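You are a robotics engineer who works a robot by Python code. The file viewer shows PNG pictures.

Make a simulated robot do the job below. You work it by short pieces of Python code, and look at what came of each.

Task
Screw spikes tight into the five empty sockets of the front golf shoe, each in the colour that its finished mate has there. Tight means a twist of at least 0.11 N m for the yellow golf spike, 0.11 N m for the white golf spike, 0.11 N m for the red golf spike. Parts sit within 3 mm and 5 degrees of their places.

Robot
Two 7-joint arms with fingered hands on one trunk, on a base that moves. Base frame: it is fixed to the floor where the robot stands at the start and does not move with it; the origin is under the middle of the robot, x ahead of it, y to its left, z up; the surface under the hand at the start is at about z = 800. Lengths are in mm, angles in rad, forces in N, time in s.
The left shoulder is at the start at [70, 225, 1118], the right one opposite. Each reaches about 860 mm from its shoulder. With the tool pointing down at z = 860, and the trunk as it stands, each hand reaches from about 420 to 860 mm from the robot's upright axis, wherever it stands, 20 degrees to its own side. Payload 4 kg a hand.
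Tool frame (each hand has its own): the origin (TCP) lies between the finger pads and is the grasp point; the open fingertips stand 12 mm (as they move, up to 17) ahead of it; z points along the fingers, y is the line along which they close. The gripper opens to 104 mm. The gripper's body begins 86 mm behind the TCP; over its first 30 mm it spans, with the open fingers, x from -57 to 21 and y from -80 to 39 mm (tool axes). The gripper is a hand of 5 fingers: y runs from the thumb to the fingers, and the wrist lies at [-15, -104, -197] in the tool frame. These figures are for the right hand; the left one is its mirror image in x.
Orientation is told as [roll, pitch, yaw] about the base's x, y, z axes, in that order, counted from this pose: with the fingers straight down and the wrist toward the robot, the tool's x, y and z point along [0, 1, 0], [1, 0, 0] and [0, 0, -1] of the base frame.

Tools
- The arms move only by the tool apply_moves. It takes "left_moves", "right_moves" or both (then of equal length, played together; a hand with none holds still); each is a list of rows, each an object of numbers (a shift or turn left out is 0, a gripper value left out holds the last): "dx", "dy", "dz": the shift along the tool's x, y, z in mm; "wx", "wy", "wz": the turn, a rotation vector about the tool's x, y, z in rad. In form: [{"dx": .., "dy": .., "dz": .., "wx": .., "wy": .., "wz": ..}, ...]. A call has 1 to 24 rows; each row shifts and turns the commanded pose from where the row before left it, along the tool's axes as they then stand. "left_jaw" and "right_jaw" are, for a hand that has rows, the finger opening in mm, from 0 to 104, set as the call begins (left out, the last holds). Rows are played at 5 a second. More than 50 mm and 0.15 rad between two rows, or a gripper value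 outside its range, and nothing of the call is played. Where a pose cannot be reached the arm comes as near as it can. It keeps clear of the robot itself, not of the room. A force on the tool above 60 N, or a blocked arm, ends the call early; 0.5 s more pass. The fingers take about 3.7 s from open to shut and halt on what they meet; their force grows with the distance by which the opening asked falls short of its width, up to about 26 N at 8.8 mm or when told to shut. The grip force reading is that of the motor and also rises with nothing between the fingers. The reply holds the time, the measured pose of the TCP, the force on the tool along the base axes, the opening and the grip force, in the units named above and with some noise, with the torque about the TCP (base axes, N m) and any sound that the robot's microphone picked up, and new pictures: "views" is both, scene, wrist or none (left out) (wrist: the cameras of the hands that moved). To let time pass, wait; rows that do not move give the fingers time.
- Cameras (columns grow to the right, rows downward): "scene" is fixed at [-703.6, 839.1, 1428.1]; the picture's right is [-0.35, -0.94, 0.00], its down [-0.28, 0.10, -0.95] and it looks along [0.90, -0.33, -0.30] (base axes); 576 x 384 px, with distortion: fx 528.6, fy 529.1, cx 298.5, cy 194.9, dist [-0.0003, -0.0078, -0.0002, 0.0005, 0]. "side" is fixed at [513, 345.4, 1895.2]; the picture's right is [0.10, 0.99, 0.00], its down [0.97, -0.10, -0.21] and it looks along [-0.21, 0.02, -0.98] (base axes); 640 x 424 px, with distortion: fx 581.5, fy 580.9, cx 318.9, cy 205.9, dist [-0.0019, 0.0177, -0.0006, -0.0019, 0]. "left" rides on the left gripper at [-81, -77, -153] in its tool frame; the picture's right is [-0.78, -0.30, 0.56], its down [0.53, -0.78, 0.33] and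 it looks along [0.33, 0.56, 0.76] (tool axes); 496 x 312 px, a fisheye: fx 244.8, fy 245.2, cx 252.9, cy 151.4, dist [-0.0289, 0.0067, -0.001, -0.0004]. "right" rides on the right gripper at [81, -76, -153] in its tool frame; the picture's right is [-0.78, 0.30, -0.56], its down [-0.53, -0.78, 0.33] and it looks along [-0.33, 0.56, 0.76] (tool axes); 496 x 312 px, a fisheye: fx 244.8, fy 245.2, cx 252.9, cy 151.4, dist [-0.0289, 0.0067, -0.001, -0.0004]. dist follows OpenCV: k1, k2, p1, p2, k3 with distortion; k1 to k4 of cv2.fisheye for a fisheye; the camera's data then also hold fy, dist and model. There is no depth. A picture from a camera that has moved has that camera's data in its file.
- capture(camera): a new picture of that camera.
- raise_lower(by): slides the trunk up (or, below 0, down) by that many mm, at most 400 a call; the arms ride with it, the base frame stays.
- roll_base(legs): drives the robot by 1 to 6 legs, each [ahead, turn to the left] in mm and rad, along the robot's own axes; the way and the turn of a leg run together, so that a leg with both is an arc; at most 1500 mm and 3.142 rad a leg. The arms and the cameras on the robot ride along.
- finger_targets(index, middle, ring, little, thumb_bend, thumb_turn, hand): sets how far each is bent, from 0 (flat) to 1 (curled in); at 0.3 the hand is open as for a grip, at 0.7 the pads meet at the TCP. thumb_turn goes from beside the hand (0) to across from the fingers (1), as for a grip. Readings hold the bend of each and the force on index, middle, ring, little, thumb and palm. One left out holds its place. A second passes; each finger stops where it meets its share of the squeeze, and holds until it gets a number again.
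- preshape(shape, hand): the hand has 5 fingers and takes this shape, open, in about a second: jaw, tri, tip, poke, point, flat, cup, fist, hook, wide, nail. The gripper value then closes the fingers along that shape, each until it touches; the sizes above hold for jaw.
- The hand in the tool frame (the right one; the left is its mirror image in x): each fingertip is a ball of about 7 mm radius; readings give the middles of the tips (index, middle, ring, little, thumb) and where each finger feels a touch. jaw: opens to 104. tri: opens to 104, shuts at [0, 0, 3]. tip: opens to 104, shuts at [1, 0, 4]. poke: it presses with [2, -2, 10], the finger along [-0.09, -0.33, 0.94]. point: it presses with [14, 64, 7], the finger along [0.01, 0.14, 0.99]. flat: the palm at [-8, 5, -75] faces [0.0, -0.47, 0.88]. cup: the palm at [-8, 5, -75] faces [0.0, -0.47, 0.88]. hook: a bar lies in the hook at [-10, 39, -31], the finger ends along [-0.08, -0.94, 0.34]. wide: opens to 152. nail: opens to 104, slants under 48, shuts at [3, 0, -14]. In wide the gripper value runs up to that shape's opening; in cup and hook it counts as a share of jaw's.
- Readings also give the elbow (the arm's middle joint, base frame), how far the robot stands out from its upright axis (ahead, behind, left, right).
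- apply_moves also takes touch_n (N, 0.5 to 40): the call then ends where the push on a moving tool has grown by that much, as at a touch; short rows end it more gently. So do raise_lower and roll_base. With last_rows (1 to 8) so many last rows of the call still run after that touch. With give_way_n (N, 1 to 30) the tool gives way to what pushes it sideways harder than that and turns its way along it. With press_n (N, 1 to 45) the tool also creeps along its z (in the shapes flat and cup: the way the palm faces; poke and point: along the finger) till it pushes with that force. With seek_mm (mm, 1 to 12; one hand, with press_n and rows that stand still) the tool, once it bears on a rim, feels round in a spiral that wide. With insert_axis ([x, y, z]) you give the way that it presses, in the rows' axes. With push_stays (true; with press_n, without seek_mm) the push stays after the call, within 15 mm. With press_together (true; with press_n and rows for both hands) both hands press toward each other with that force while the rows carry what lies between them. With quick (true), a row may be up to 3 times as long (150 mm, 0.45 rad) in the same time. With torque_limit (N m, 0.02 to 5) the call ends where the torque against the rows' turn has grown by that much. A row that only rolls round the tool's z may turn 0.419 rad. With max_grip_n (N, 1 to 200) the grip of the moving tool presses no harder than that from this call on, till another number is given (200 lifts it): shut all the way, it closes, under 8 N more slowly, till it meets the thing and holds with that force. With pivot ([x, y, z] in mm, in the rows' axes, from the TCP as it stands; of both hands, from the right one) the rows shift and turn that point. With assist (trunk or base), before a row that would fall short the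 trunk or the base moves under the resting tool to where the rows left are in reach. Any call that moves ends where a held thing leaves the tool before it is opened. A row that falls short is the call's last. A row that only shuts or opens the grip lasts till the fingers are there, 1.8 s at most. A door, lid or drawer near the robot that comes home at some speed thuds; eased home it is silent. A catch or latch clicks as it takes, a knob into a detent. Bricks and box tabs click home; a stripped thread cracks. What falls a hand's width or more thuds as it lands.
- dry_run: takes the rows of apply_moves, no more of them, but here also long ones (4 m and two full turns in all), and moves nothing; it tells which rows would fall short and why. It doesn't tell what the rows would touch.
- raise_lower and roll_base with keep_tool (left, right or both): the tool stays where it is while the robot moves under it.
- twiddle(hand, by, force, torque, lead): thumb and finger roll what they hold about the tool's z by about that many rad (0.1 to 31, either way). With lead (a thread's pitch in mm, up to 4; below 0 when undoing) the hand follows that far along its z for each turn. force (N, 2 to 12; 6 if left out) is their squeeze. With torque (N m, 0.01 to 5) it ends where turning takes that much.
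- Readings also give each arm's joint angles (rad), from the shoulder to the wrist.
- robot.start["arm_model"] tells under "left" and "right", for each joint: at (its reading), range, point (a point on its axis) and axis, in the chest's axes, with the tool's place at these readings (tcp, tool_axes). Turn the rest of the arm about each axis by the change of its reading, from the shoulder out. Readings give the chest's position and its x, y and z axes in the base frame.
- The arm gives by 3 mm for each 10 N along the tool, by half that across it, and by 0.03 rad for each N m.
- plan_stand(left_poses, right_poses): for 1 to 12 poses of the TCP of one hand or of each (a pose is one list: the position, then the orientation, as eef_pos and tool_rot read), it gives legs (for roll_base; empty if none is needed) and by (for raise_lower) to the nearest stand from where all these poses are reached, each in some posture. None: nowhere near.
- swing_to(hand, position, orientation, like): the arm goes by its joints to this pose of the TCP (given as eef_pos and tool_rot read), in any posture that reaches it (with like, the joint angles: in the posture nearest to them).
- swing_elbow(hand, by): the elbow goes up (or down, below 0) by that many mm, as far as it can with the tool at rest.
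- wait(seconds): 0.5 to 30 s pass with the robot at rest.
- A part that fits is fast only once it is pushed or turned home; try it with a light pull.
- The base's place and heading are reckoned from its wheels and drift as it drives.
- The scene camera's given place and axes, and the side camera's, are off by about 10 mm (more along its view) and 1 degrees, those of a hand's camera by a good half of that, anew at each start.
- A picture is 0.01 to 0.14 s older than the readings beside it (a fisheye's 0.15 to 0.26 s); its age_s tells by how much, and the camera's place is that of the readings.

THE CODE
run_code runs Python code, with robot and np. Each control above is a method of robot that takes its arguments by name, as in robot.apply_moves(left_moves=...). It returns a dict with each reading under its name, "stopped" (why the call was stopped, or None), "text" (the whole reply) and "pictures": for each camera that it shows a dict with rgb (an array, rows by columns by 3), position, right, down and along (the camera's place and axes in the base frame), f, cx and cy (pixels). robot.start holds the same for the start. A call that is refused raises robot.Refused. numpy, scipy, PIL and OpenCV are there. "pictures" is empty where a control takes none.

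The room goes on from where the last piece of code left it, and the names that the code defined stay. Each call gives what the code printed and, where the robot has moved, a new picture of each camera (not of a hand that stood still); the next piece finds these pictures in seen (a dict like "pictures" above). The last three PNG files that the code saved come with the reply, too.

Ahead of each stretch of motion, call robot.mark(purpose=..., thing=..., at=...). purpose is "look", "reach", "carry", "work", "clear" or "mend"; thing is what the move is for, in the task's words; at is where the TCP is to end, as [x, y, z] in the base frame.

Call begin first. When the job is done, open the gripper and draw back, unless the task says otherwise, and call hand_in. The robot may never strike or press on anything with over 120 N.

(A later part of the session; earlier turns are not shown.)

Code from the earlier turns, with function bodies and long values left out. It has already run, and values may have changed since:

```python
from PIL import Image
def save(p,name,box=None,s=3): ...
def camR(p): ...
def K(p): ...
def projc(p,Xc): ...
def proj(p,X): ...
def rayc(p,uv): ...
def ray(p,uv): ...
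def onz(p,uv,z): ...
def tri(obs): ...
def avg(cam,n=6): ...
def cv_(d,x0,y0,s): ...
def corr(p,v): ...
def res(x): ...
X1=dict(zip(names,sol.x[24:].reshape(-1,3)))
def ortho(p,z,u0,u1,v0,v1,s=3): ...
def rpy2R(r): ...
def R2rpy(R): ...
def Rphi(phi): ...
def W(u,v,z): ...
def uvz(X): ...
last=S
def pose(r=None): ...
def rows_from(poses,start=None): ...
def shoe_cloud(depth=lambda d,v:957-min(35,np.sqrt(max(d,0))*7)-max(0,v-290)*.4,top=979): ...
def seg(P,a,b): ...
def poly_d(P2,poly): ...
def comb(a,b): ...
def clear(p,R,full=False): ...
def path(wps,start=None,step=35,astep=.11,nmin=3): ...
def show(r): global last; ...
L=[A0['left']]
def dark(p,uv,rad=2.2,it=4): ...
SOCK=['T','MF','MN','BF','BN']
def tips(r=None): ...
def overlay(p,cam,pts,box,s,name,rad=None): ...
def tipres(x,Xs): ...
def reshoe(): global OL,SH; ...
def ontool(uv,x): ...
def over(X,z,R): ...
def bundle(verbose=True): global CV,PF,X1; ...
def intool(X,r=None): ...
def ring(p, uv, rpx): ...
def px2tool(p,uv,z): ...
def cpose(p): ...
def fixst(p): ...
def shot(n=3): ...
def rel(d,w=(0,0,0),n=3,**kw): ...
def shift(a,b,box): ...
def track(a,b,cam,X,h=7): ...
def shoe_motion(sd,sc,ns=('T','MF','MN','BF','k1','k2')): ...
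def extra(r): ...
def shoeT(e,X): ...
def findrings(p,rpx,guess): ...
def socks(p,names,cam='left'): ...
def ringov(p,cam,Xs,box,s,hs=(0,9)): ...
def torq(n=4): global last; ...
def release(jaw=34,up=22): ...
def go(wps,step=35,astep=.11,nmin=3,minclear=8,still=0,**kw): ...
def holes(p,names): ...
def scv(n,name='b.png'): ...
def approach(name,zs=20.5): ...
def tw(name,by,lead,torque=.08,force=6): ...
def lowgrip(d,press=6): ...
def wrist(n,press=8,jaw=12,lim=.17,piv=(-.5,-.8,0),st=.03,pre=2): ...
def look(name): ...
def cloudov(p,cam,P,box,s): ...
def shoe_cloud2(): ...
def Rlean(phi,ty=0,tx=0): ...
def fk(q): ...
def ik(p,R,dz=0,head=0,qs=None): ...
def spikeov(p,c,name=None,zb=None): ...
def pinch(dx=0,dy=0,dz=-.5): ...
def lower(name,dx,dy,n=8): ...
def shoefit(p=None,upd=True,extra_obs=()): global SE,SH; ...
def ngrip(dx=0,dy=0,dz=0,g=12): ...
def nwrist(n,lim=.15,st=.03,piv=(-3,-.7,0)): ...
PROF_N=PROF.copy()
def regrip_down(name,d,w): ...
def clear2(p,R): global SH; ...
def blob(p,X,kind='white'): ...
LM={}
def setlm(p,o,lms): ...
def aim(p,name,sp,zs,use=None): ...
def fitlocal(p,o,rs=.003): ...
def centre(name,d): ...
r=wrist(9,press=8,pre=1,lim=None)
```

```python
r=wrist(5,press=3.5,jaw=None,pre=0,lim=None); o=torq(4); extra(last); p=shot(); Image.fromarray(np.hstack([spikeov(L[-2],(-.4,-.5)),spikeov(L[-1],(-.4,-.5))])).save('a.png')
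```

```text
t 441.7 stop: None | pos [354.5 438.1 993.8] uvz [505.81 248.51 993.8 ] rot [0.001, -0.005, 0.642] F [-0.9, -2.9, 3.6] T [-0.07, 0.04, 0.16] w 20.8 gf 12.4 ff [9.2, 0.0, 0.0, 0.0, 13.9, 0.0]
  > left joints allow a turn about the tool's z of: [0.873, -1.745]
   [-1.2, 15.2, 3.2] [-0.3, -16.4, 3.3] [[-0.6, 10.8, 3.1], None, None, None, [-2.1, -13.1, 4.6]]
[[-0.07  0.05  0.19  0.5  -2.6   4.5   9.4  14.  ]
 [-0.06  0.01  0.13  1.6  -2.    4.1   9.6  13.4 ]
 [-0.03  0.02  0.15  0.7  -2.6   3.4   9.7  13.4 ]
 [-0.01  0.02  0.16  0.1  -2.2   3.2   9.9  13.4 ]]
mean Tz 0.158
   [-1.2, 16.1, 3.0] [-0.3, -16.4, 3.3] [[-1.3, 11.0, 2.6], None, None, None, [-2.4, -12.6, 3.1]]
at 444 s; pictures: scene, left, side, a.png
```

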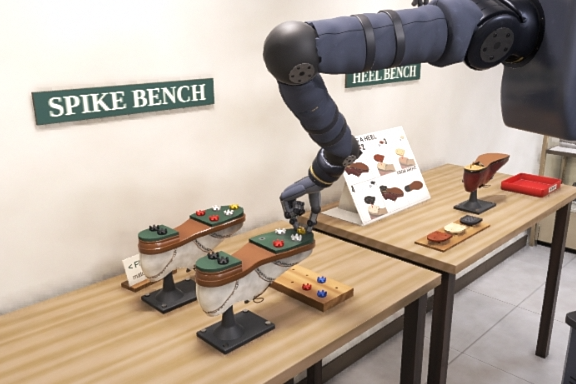

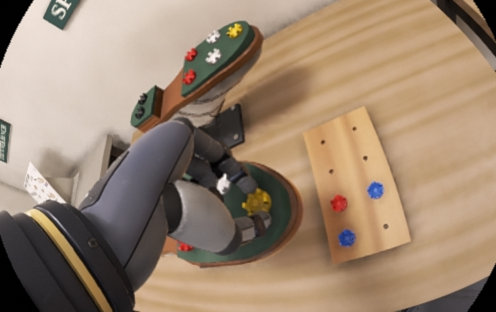

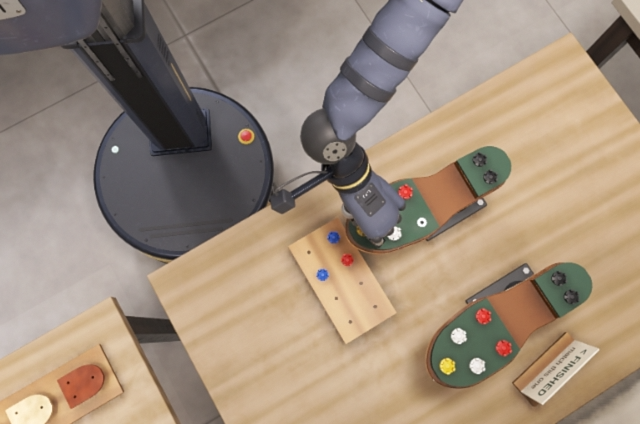

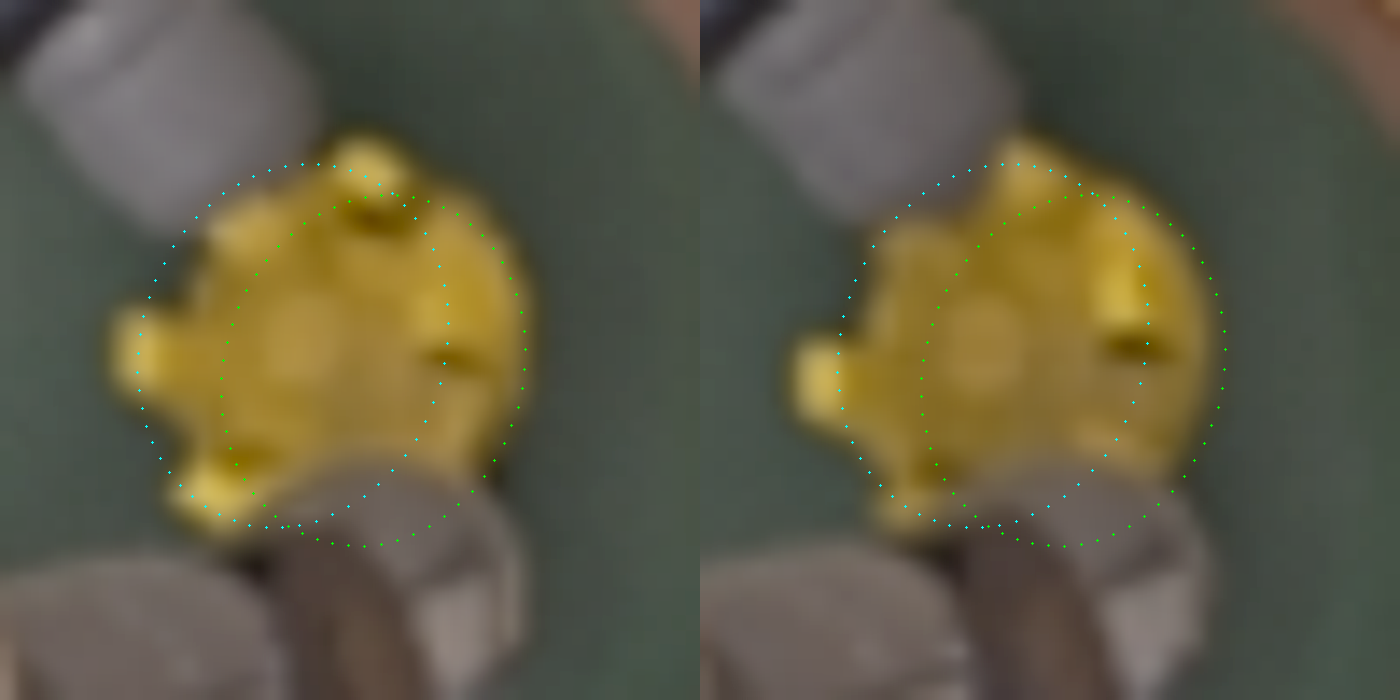

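```python
r=show(robot.apply_moves(left_moves=[dict(dx=.4,dy=-.3)]+[dict(wz=.03)]*4,max_grip_n=15,press_n=2,pivot=[0,-.6,0])); extra(r)
o=torq(4); extra(last); p=shot(); Image.fromarray(np.hstack([spikeov(L[-2],(-.4,-.5)),spikeov(L[-1],(-.4,-.5))])).save('a.png')
```

```text
t 445.1 stop: None | pos [353.8 437.  993.6] uvz [504.71 247.81 993.6 ] rot [-0.005, -0.003, 0.523] F [1.3, -3.2, 2.7] T [-0.06, 0.03, 0.19] w 20.4 gf 15.4 ff [13.1, 0.0, 0.0, 0.1, 15.8, 0.0]
  > left joints allow a turn about the tool's z of: [0.873, -1.92]
   [0.5, 14.9, 3.5] [-0.3, -16.4, 3.3] [[-1.3, 11.3, 2.9], None, None, None, [-1.0, -12.3, 4.0]]
[[-0.04  0.05  0.24  1.3  -2.6   3.5  13.3  15.6 ]
 [-0.02  0.04  0.21  1.2  -2.4   2.9  13.3  15.6 ]
 [ 0.02  0.04  0.23  0.9  -2.3   1.7  13.4  15.6 ]
 [-0.03  0.    0.18  1.1  -1.    2.4  14.8  14.2 ]]
mean Tz 0.215
   [-1.2, 15.1, 2.8] [-0.5, -15.6, 1.3] [[-1.3, 11.2, 3.6], None, None, None, [0.6, -11.7, 2.9]]
at 447 s; pictures: scene, left, side, a.png
```

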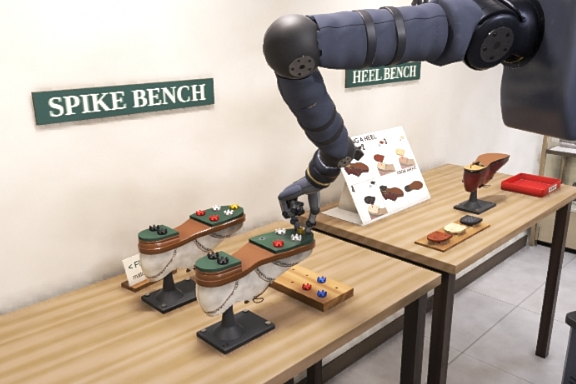

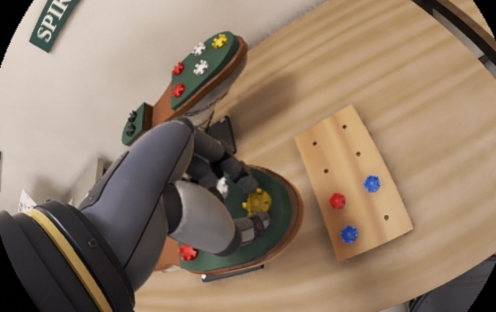

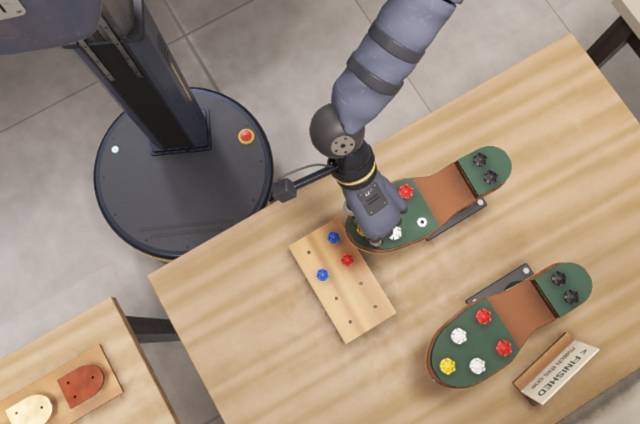

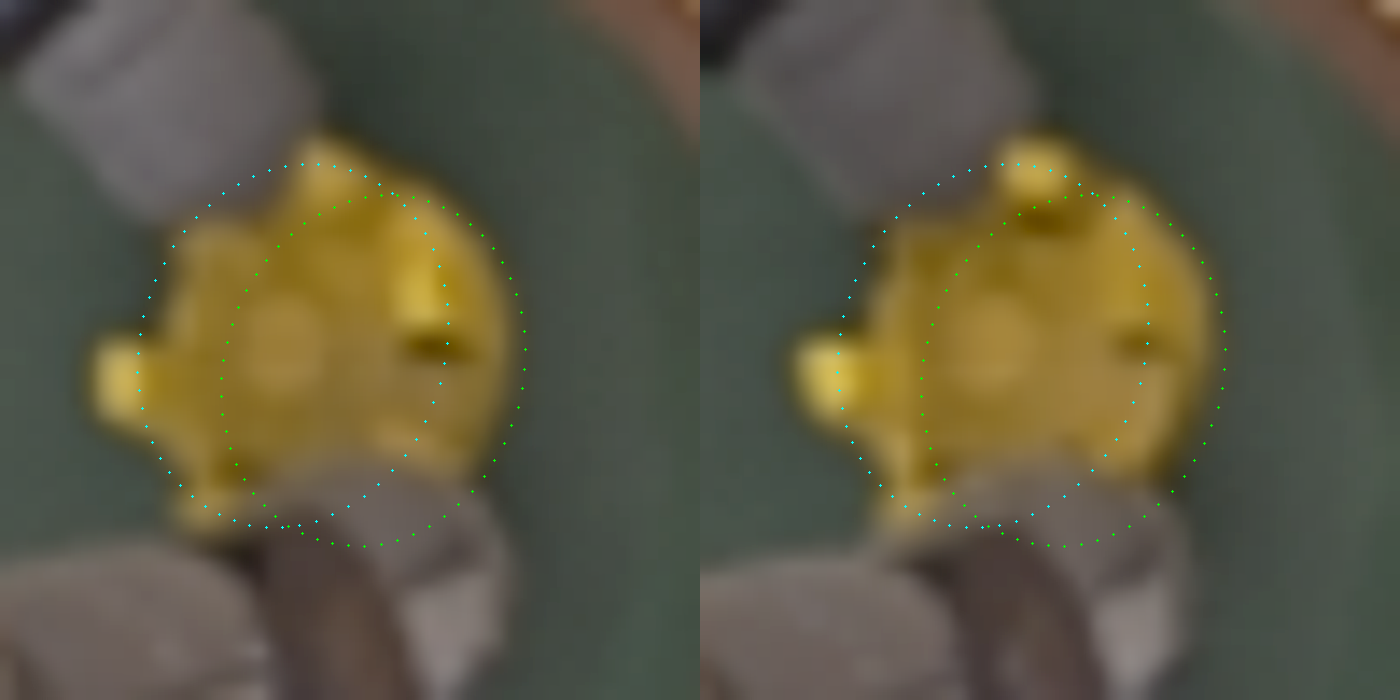

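```python
r=release(up=26)
THING='red golf spike'
p=shot(); shoefit(p)
t=uvz(X1['R1']); PROF=PROF_N
def tcp_over(X,z,R,off=(-2.8,0,0)): return np.r_[X[:2],z]-R@np.array(off,float)
for phi in (112,117,122):
    Rg=Rphi(phi); g=tcp_over(X1['R1'],0,Rg); b=-Rg[:,1]
    wps=[(W(545,185,1022),Rphi(48)),(W(580,140,975),Rphi(95)),(g+b*75+[0,0,880],Rg),(g+b*22+[0,0,834],Rg)]
    ps=path(wps,astep=.12); print(phi,[clear2(*q)[0] for q in ps],[round(clear(g+[0,0,z],Rg)) for z in (815,823,827)],round(clear(g+b*10+[0,0,829],Rg))); dr=robot.dry_run(left_moves=rows_from(ps+[(g+[0,0,815],Rg)]))['text'].split('\n')[0]; print(len(ps),dr)
```

```text
t 448.6 stop: None | pos [ 352.3  438.2 1019.4] uvz [ 503.86  249.53 1019.4 ] rot [0.0, -0.003, 0.519] F [0.3, -0.5, -0.6] T [0.01, 0.02, 0.03] w 31.6 gf 0.0 ff [0.0, 0.1, 0.0, 0.1, 0.1, 0.1]
  > left joints allow a turn about the tool's z of: [0.873, -1.745]
   [-0.2, 24.2, 3.6] [-0.1, -25.0, 3.5] None
shoe duvz [0.16 1.48 0.02] rot uvz deg [ 0.    0.   -3.01] cost 1.1 ['BF', 'k1', 'k1', 'k2', 'k2'] []
112 [44, 45, 45, 46, 46, 46, 46, 45, 42, 41, 42, 40, 40, 42, 36, 29, 35, 31, 22, 19] [19, 12, 9] 14
20 every row is in reach
117 [44, 45, 45, 46, 46, 46, 46, 44, 42, 41, 42, 40, 41, 42, 35, 30, 35, 30, 21, 18] [18, 12, 9] 14
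20 every row is in reach
122 [44, 45, 45, 46, 46, 46, 46, 45, 42, 41, 42, 40, 41, 42, 39, 32, 30, 34, 29, 20, 18] [18, 12, 9] 14
21 every row is in reach
at 449 s; pictures: scene, left, side
```

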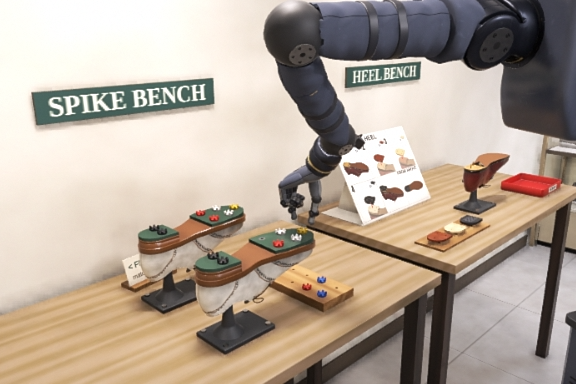

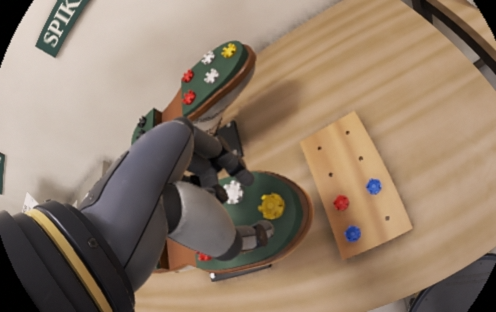

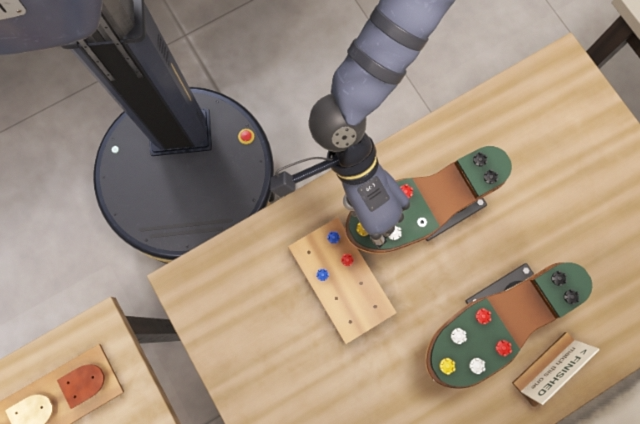

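```python
Rg=Rphi(118); g=tcp_over(X1['R1'],0,Rg); b=-Rg[:,1]
robot.mark(purpose='reach',thing=THING,at=[float(x) for x in np.round(g+[0,0,815])])
r=show(robot.preshape(shape='nail',hand='left'))
wps=[(W(545,185,1022),Rphi(48)),(W(580,140,975),Rphi(95)),(g+b*75+[0,0,880],Rg),(g+b*26+[0,0,836],Rg)]
r=go(wps,astep=.12,still=3,left_jaw=32,views='both'); extra(r); print(r['left_joint angles'],r['left_elbow'])
X1['H5']=np.r_[X1['Y'][:2],X1['H'][2]]
p=shot(); overlay(p,'left',[X1[n] for n in ['B1','B2','R1','H5','H','H2','H3']],(0,0,496,312),3,'a.png'); print(clear2(*pose()))
o=holes(p,['H','H3','H2','H5']); f=fitlocal(p,o,.003); c=f(X1['R1']); print(c,intool(X1['R1']),f(X1['B2']))
```

```text
t 449.5 stop: None | pos [ 353.5  438.3 1019.1] uvz [ 504.99  249.11 1019.1 ] rot [-0.002, -0.003, 0.519] F [0.2, 0.1, 0.7] T [0.02, 0.01, 0.02] w 94.6 gf 0.1 ff [0.0, 0.1, 0.0, 0.0, 0.0, 0.0]
rows 20 clear 19.4
t 454.5 stop: None | pos [401.8 398.4 836.5] uvz [532.04 192.61 836.5 ] rot [0.003, 0.001, 2.491] F [0.3, -0.3, 0.1] T [0.0, 0.0, 0.01] w 31.9 gf 0.0 ff [0.0, 0.0, 0.1, 0.0, 0.1, 0.0]
  > left joints allow a turn about the tool's z of: [6.283, -1.047]
   [-2.5, 22.6, -13.6] [-1.4, -22.6, -15.3] None
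[0.48, 0.602, -0.878, 1.086, 0.651, -1.752, 2.85] [211.1, 397.1, 1175.3]
(19, 89)
local e [ 2.03 -1.45  1.75] [ 3.54 -2.15  3.02] cost 9.0 ['H', 'H3', 'H2', 'H5']
[-1.57 24.45  6.95] [-1.6  25.35  9.49] [ 23.68 -23.53   7.11]
at 455 s; pictures: scene, left, side, a.png
```

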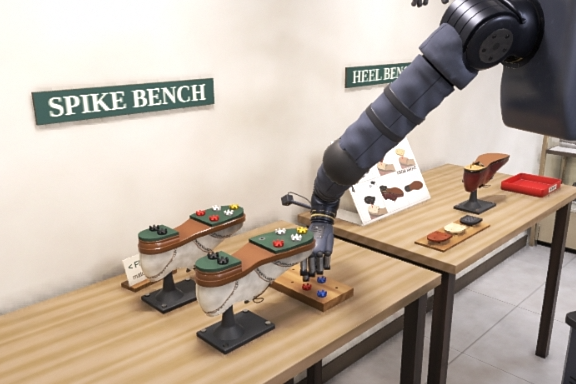

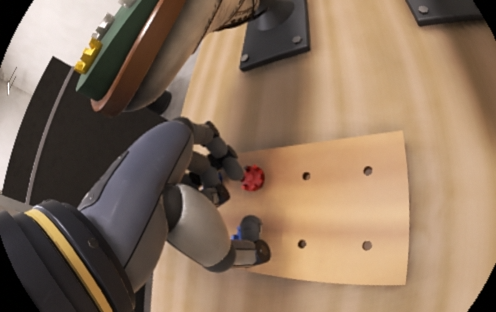

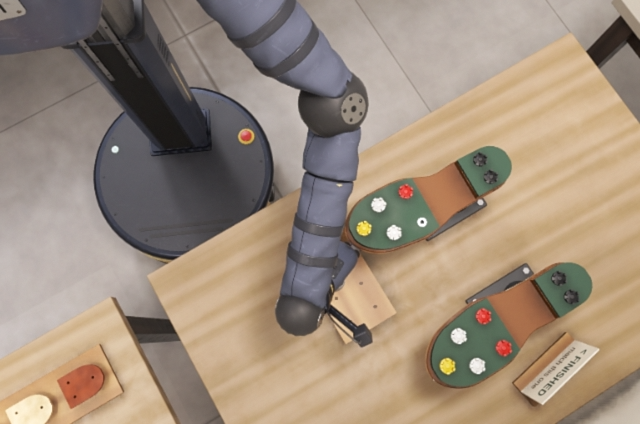

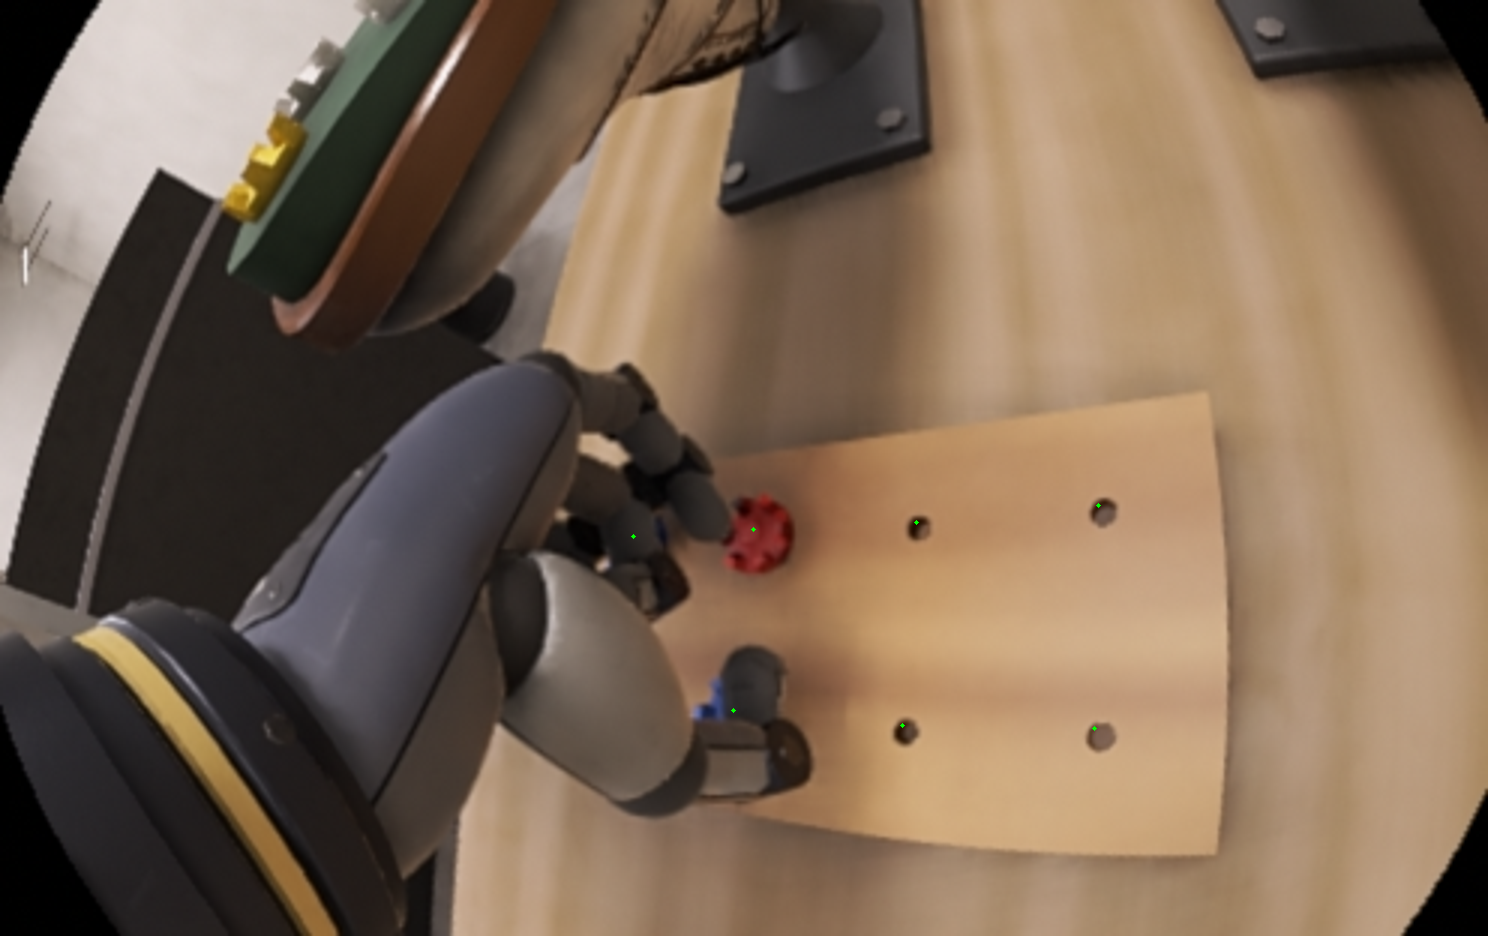

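```python
p=L[-1]; o=cv_(dict(H5=(919,527.5),H3=(1103,512),H2=(906,731.5),H=(1101,736),R1=(756,535)),0,0,3); f=fitlocal(p,o,.003); c=f(X1['R1']); print(c)
dx=c[0]+2.7; dy=c[1]+.1
r=show(robot.apply_moves(left_moves=[dict(dx=dx,dy=dy*.25,dz=3.5),dict(dy=dy*.3,dz=2.5),dict(dy=dy*.3,dz=1.5),dict(dy=dy*.15,dz=3.5),dict(dz=4),{},{},{}],touch_n=3.5)); extra(r)
p=shot(); c=intool(X1['R1']); print(c); spikeov(p,(-2.7,0),'a.png',zb=c[2]+4.3); overlay(p,'left',[X1[n] for n in ['R1','H5','H','H2','H3']],(200,140,440,312),5,'b.png');
```

```text
local e [ 2.11 -1.18  0.25] [0.11 2.94 1.64] cost 15.0 ['H5', 'H3', 'H2', 'H', 'R1']
[-1.82 24.57  8.4 ]
t 456.6 stop: None | pos [380.7 412.8 820.6] uvz [518.95 214.54 820.6 ] rot [0.003, 0.001, 2.491] F [-0.4, 1.1, -0.4] T [0.02, 0.01, 0.02] w 31.9 gf 0.1 ff [0.0, 0.0, 0.0, 0.0, 0.1, 0.0]
  > left joints allow a turn about the tool's z of: [6.283, -1.222]
   [-2.5, 22.6, -13.6] [-1.4, -22.6, -15.3] None
[-2.87 -0.18 -6.39]
at 457 s; pictures: scene, left, side, a.png, b.png
```

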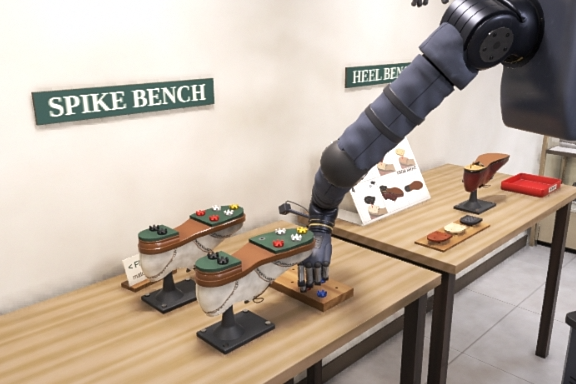

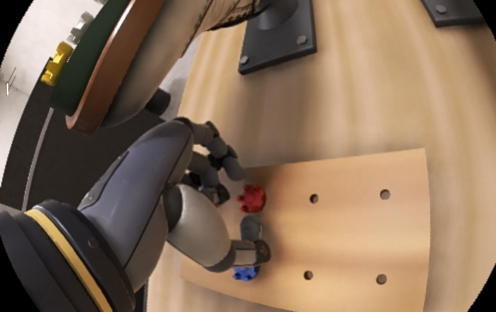

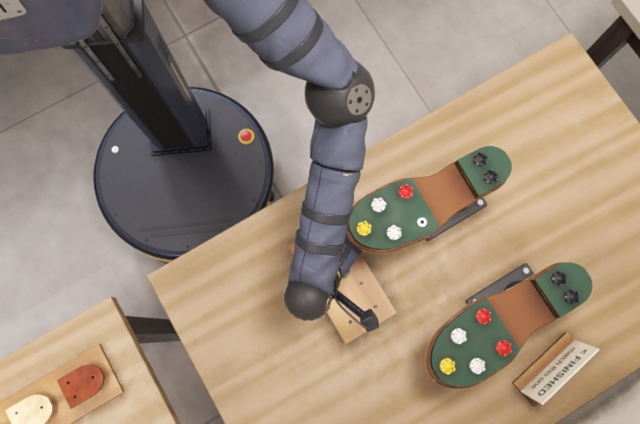

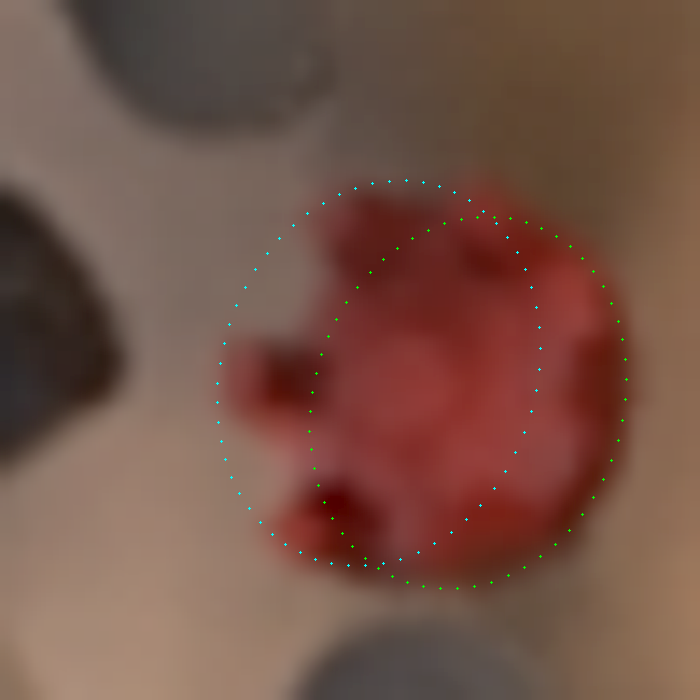

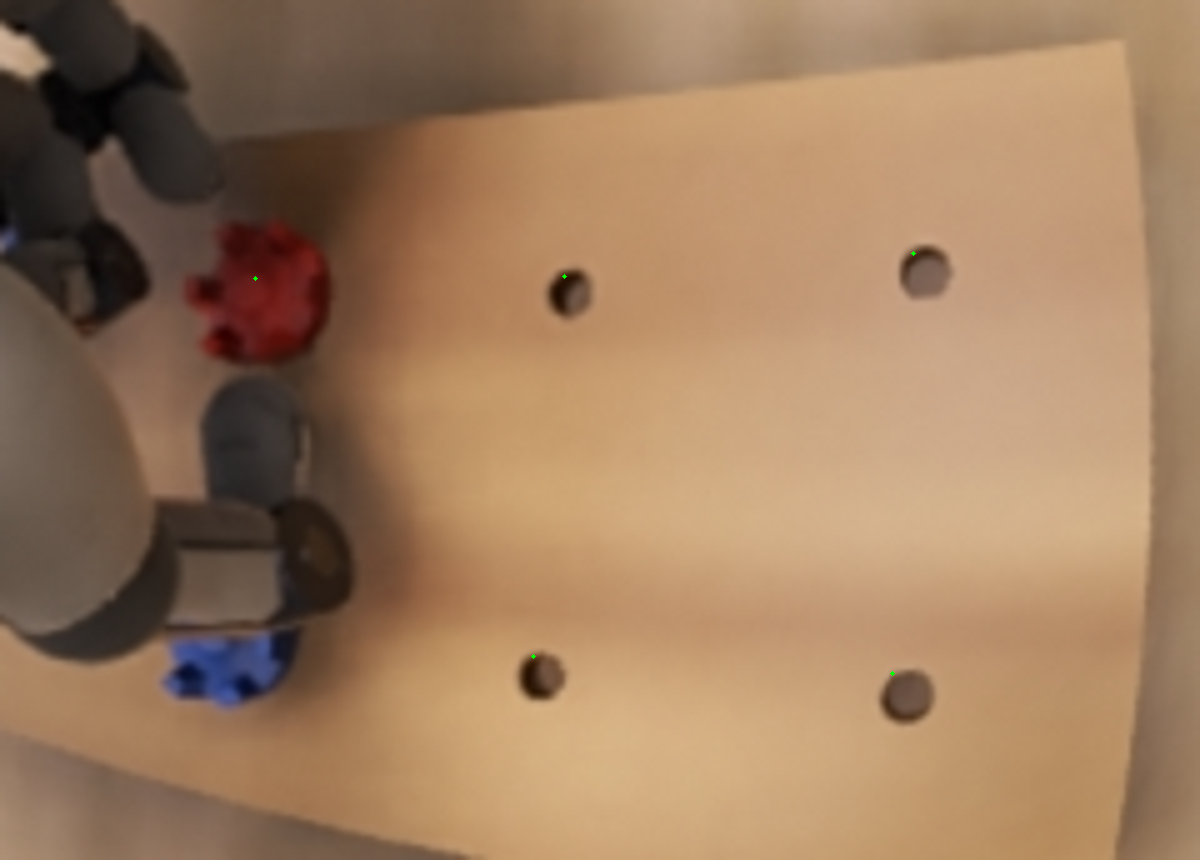

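```python
r=show(robot.apply_moves(left_moves=[dict(dx=-.4,dz=2)]+[dict(dz=.7)]*8,touch_n=1.6)); extra(r)
p=shot(); ZB=-7.3; sp=(-2.9,-.5)
assert 812.5<r['left_eef_pos'][2]<817 and max(r['left_finger forces'][1:4])<.5
r=pinch(); pg=shot()
Image.fromarray(np.hstack([spikeov(L[-2],sp),spikeov(L[-1],sp)])).save('a.png')
```

```text
t 458.7 stop: stopped in row 8 (left hand): the force on the tool changed by as much as was asked; the commanded pose now lies on the row's line, as far along as the tool got | pos [380.6 413.3 815.9] uvz [519.07 215.04 815.9 ] rot [0.003, 0.001, 2.491] F [-1.1, 0.6, 1.3] T [0.01, 0.03, 0.03] w 31.5 gf 0.0 ff [1.7, 0.1, 0.1, 0.1, 0.0, 0.0]
  > left joints allow a turn about the tool's z of: [6.283, -1.047]
  > stopped in row 8 (left hand): the force on the tool changed by as much as was asked; the commanded pose now lies on the row's line, as far along as the tool got
   [-2.5, 22.6, -13.6] [-1.4, -22.6, -15.3] [[-6.8, 18.6, -5.6], None, None, None, None]
t 461.1 stop: None | pos [380.7 411.5 816.6] uvz [518.4  213.36 816.6 ] rot [0.003, 0.001, 2.491] F [-0.3, -0.3, 0.8] T [0.0, 0.06, 0.01] w 16.6 gf 7.8 ff [7.6, 0.0, 0.0, 0.0, 7.8, 0.0]
  > left joints allow a turn about the tool's z of: [6.283, -1.047]
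   [-2.8, 14.8, -13.1] [-2.8, -16.5, -15.1] [[-4.1, 10.9, -11.9], None, None, None, [-3.6, -12.1, -13.8]]
at 461 s; pictures: scene, left, side, a.png
```

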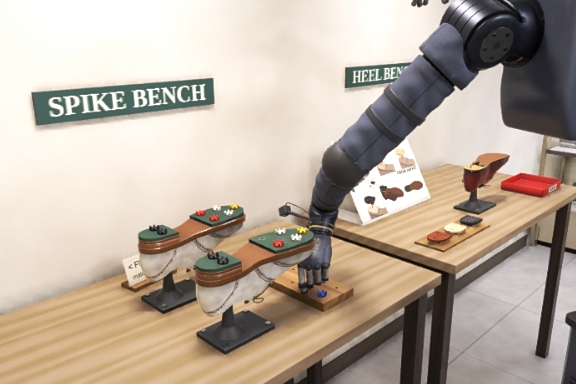

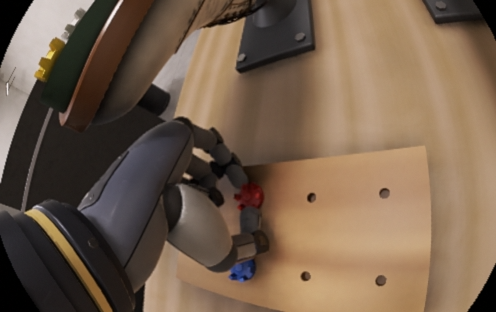

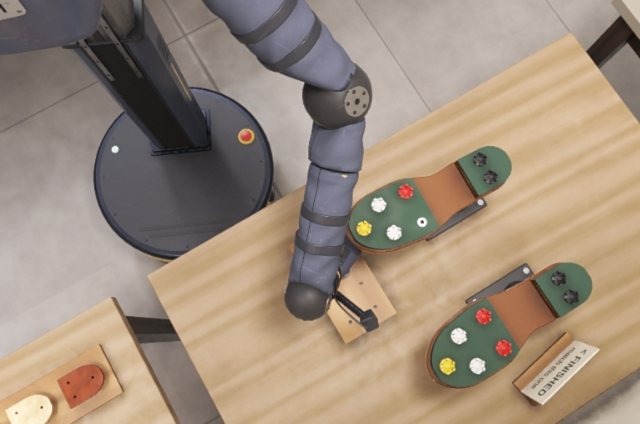

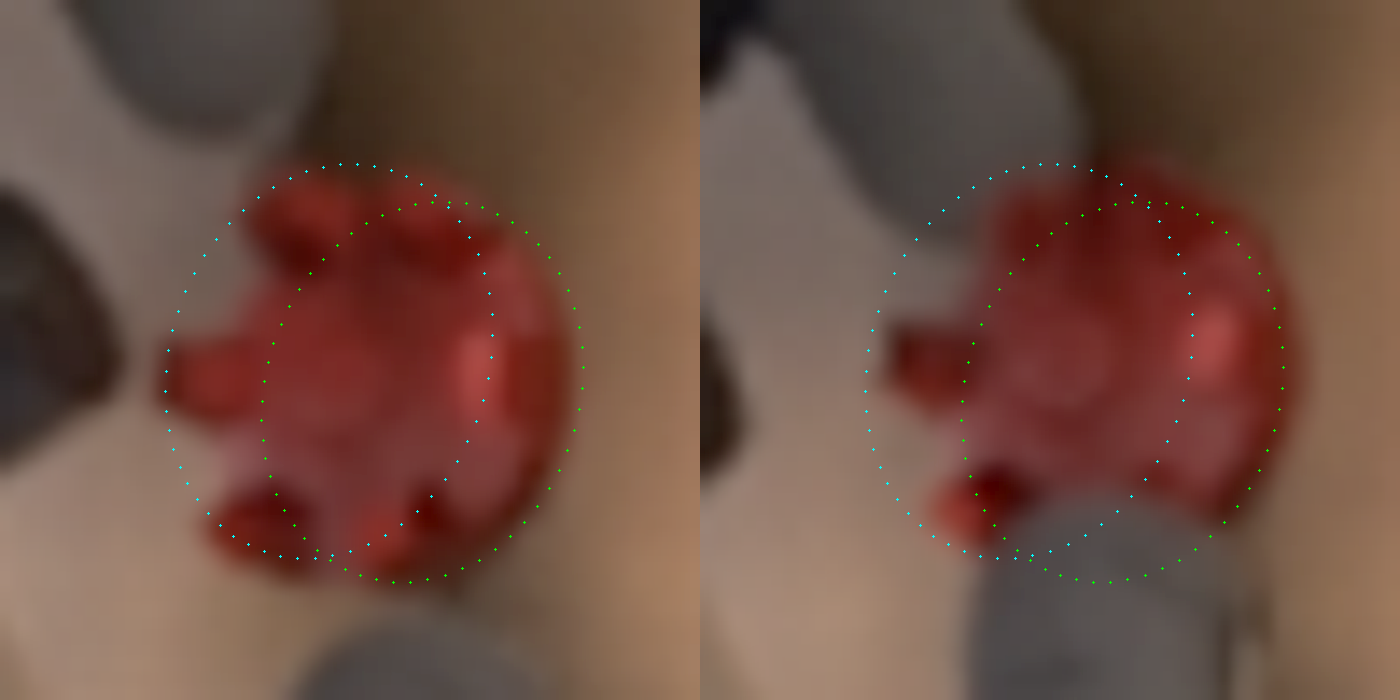

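```python
robot.mark(purpose='carry',thing=THING,at=[float(x) for x in np.round(X1['BF']+[0,0,-4])])
r=show(robot.apply_moves(left_moves=[dict(dz=-3),dict(dz=-4),dict(dz=-2.5),dict(dy=-3,dz=-2),dict(dy=-8,dz=-3),dict(dy=-10,dz=-4)])); extra(r)
p=shot(); Image.fromarray(np.hstack([spikeov(pg,(-4.3,-.2)),spikeov(p,(-4.3,-.2))])).save('a.png')
```

```text
t 462.8 stop: None | pos [397.6 399.9 834.4] uvz [528.86 195.73 834.4 ] rot [0.003, 0.001, 2.491] F [-0.2, 0.6, -0.3] T [-0.02, -0.02, -0.03] w 16.6 gf 8.3 ff [7.3, 0.0, 0.1, 0.0, 7.4, 0.0]
  > left joints allow a turn about the tool's z of: [6.283, -1.047]
   [-2.8, 14.8, -13.1] [-1.3, -16.7, -15.5] [[-4.3, 10.4, -12.6], None, None, None, [-3.9, -11.6, -12.9]]
at 463 s; pictures: scene, left, side, a.png
```

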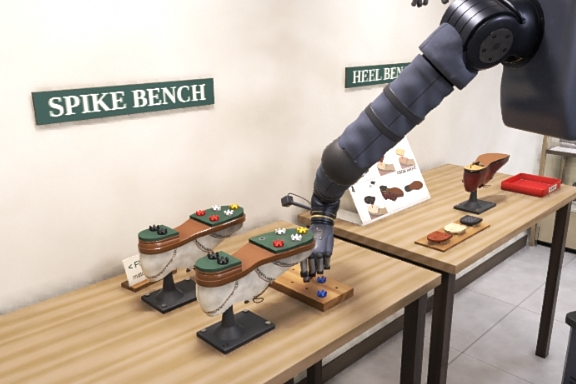

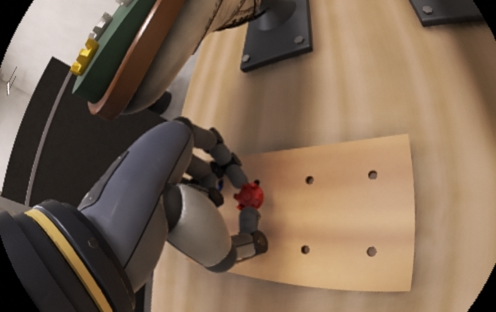

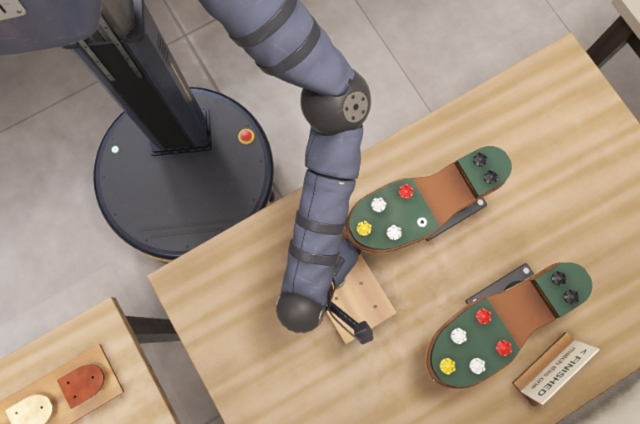

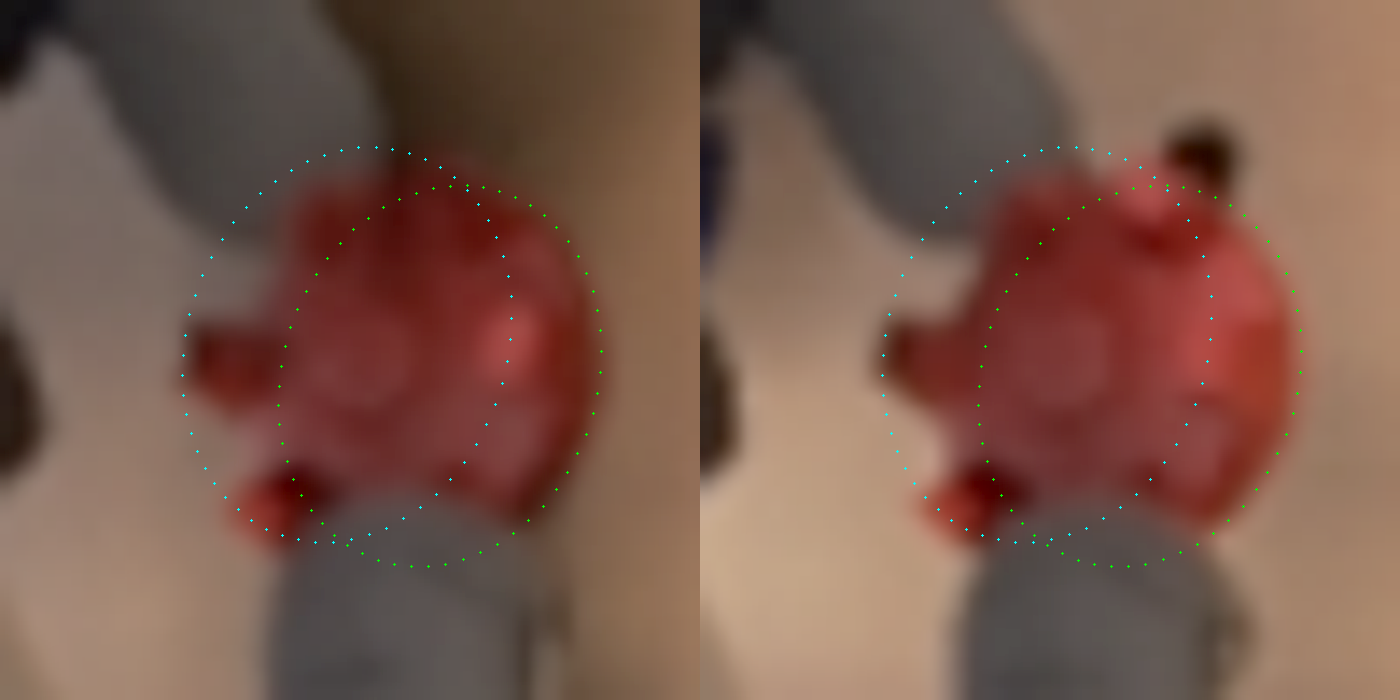

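```python
Rs=Rphi(38); sp=(-4.0,-.3)
wps=[(g+b*72+[0,0,880],Rg),(W(588,150,972),Rphi(96)),(W(582,235,1014),Rphi(64)),(np.r_[X1['BF'][:2],998]-Rs@[sp[0],sp[1],0],Rs)]
dr=robot.dry_run(left_moves=rows_from(path(wps,step=32)))['text'].split('\n')[0]; print(dr); assert 'every row' in dr
r=go(wps,step=32,still=3,minclear=6,views='both'); extra(r); print(r['left_joint angles'])
p=shot(); overlay(p,'left',[X1[n] for n in SOCK],(150,110,400,312),4,'c.png')
Image.fromarray(np.hstack([spikeov(pg,sp),spikeov(p,sp)])).save('a.png'); scv('BF')
```

```text
every row is in reach
rows 17 clear 20.4
t 466.9 stop: None | pos [348.7 534.3 997.9] uvz [540.98 338.24 997.9 ] rot [0.009, -0.003, 1.104] F [1.1, -0.4, -0.3] T [-0.02, 0.01, 0.01] w 16.6 gf 8.0 ff [7.3, 0.0, 0.0, 0.1, 7.4, 0.0]
  > left joints allow a turn about the tool's z of: [6.283, -1.745]
   [-2.8, 14.8, -13.1] [-1.3, -16.7, -15.5] [[-4.1, 11.1, -12.3], None, None, None, [-4.8, -11.9, -13.9]]
[0.335, 1.564, -1.133, 1.984, 0.426, -1.08, 2.107]
at 467 s; pictures: scene, left, side, c.png, a.png, b.png
```

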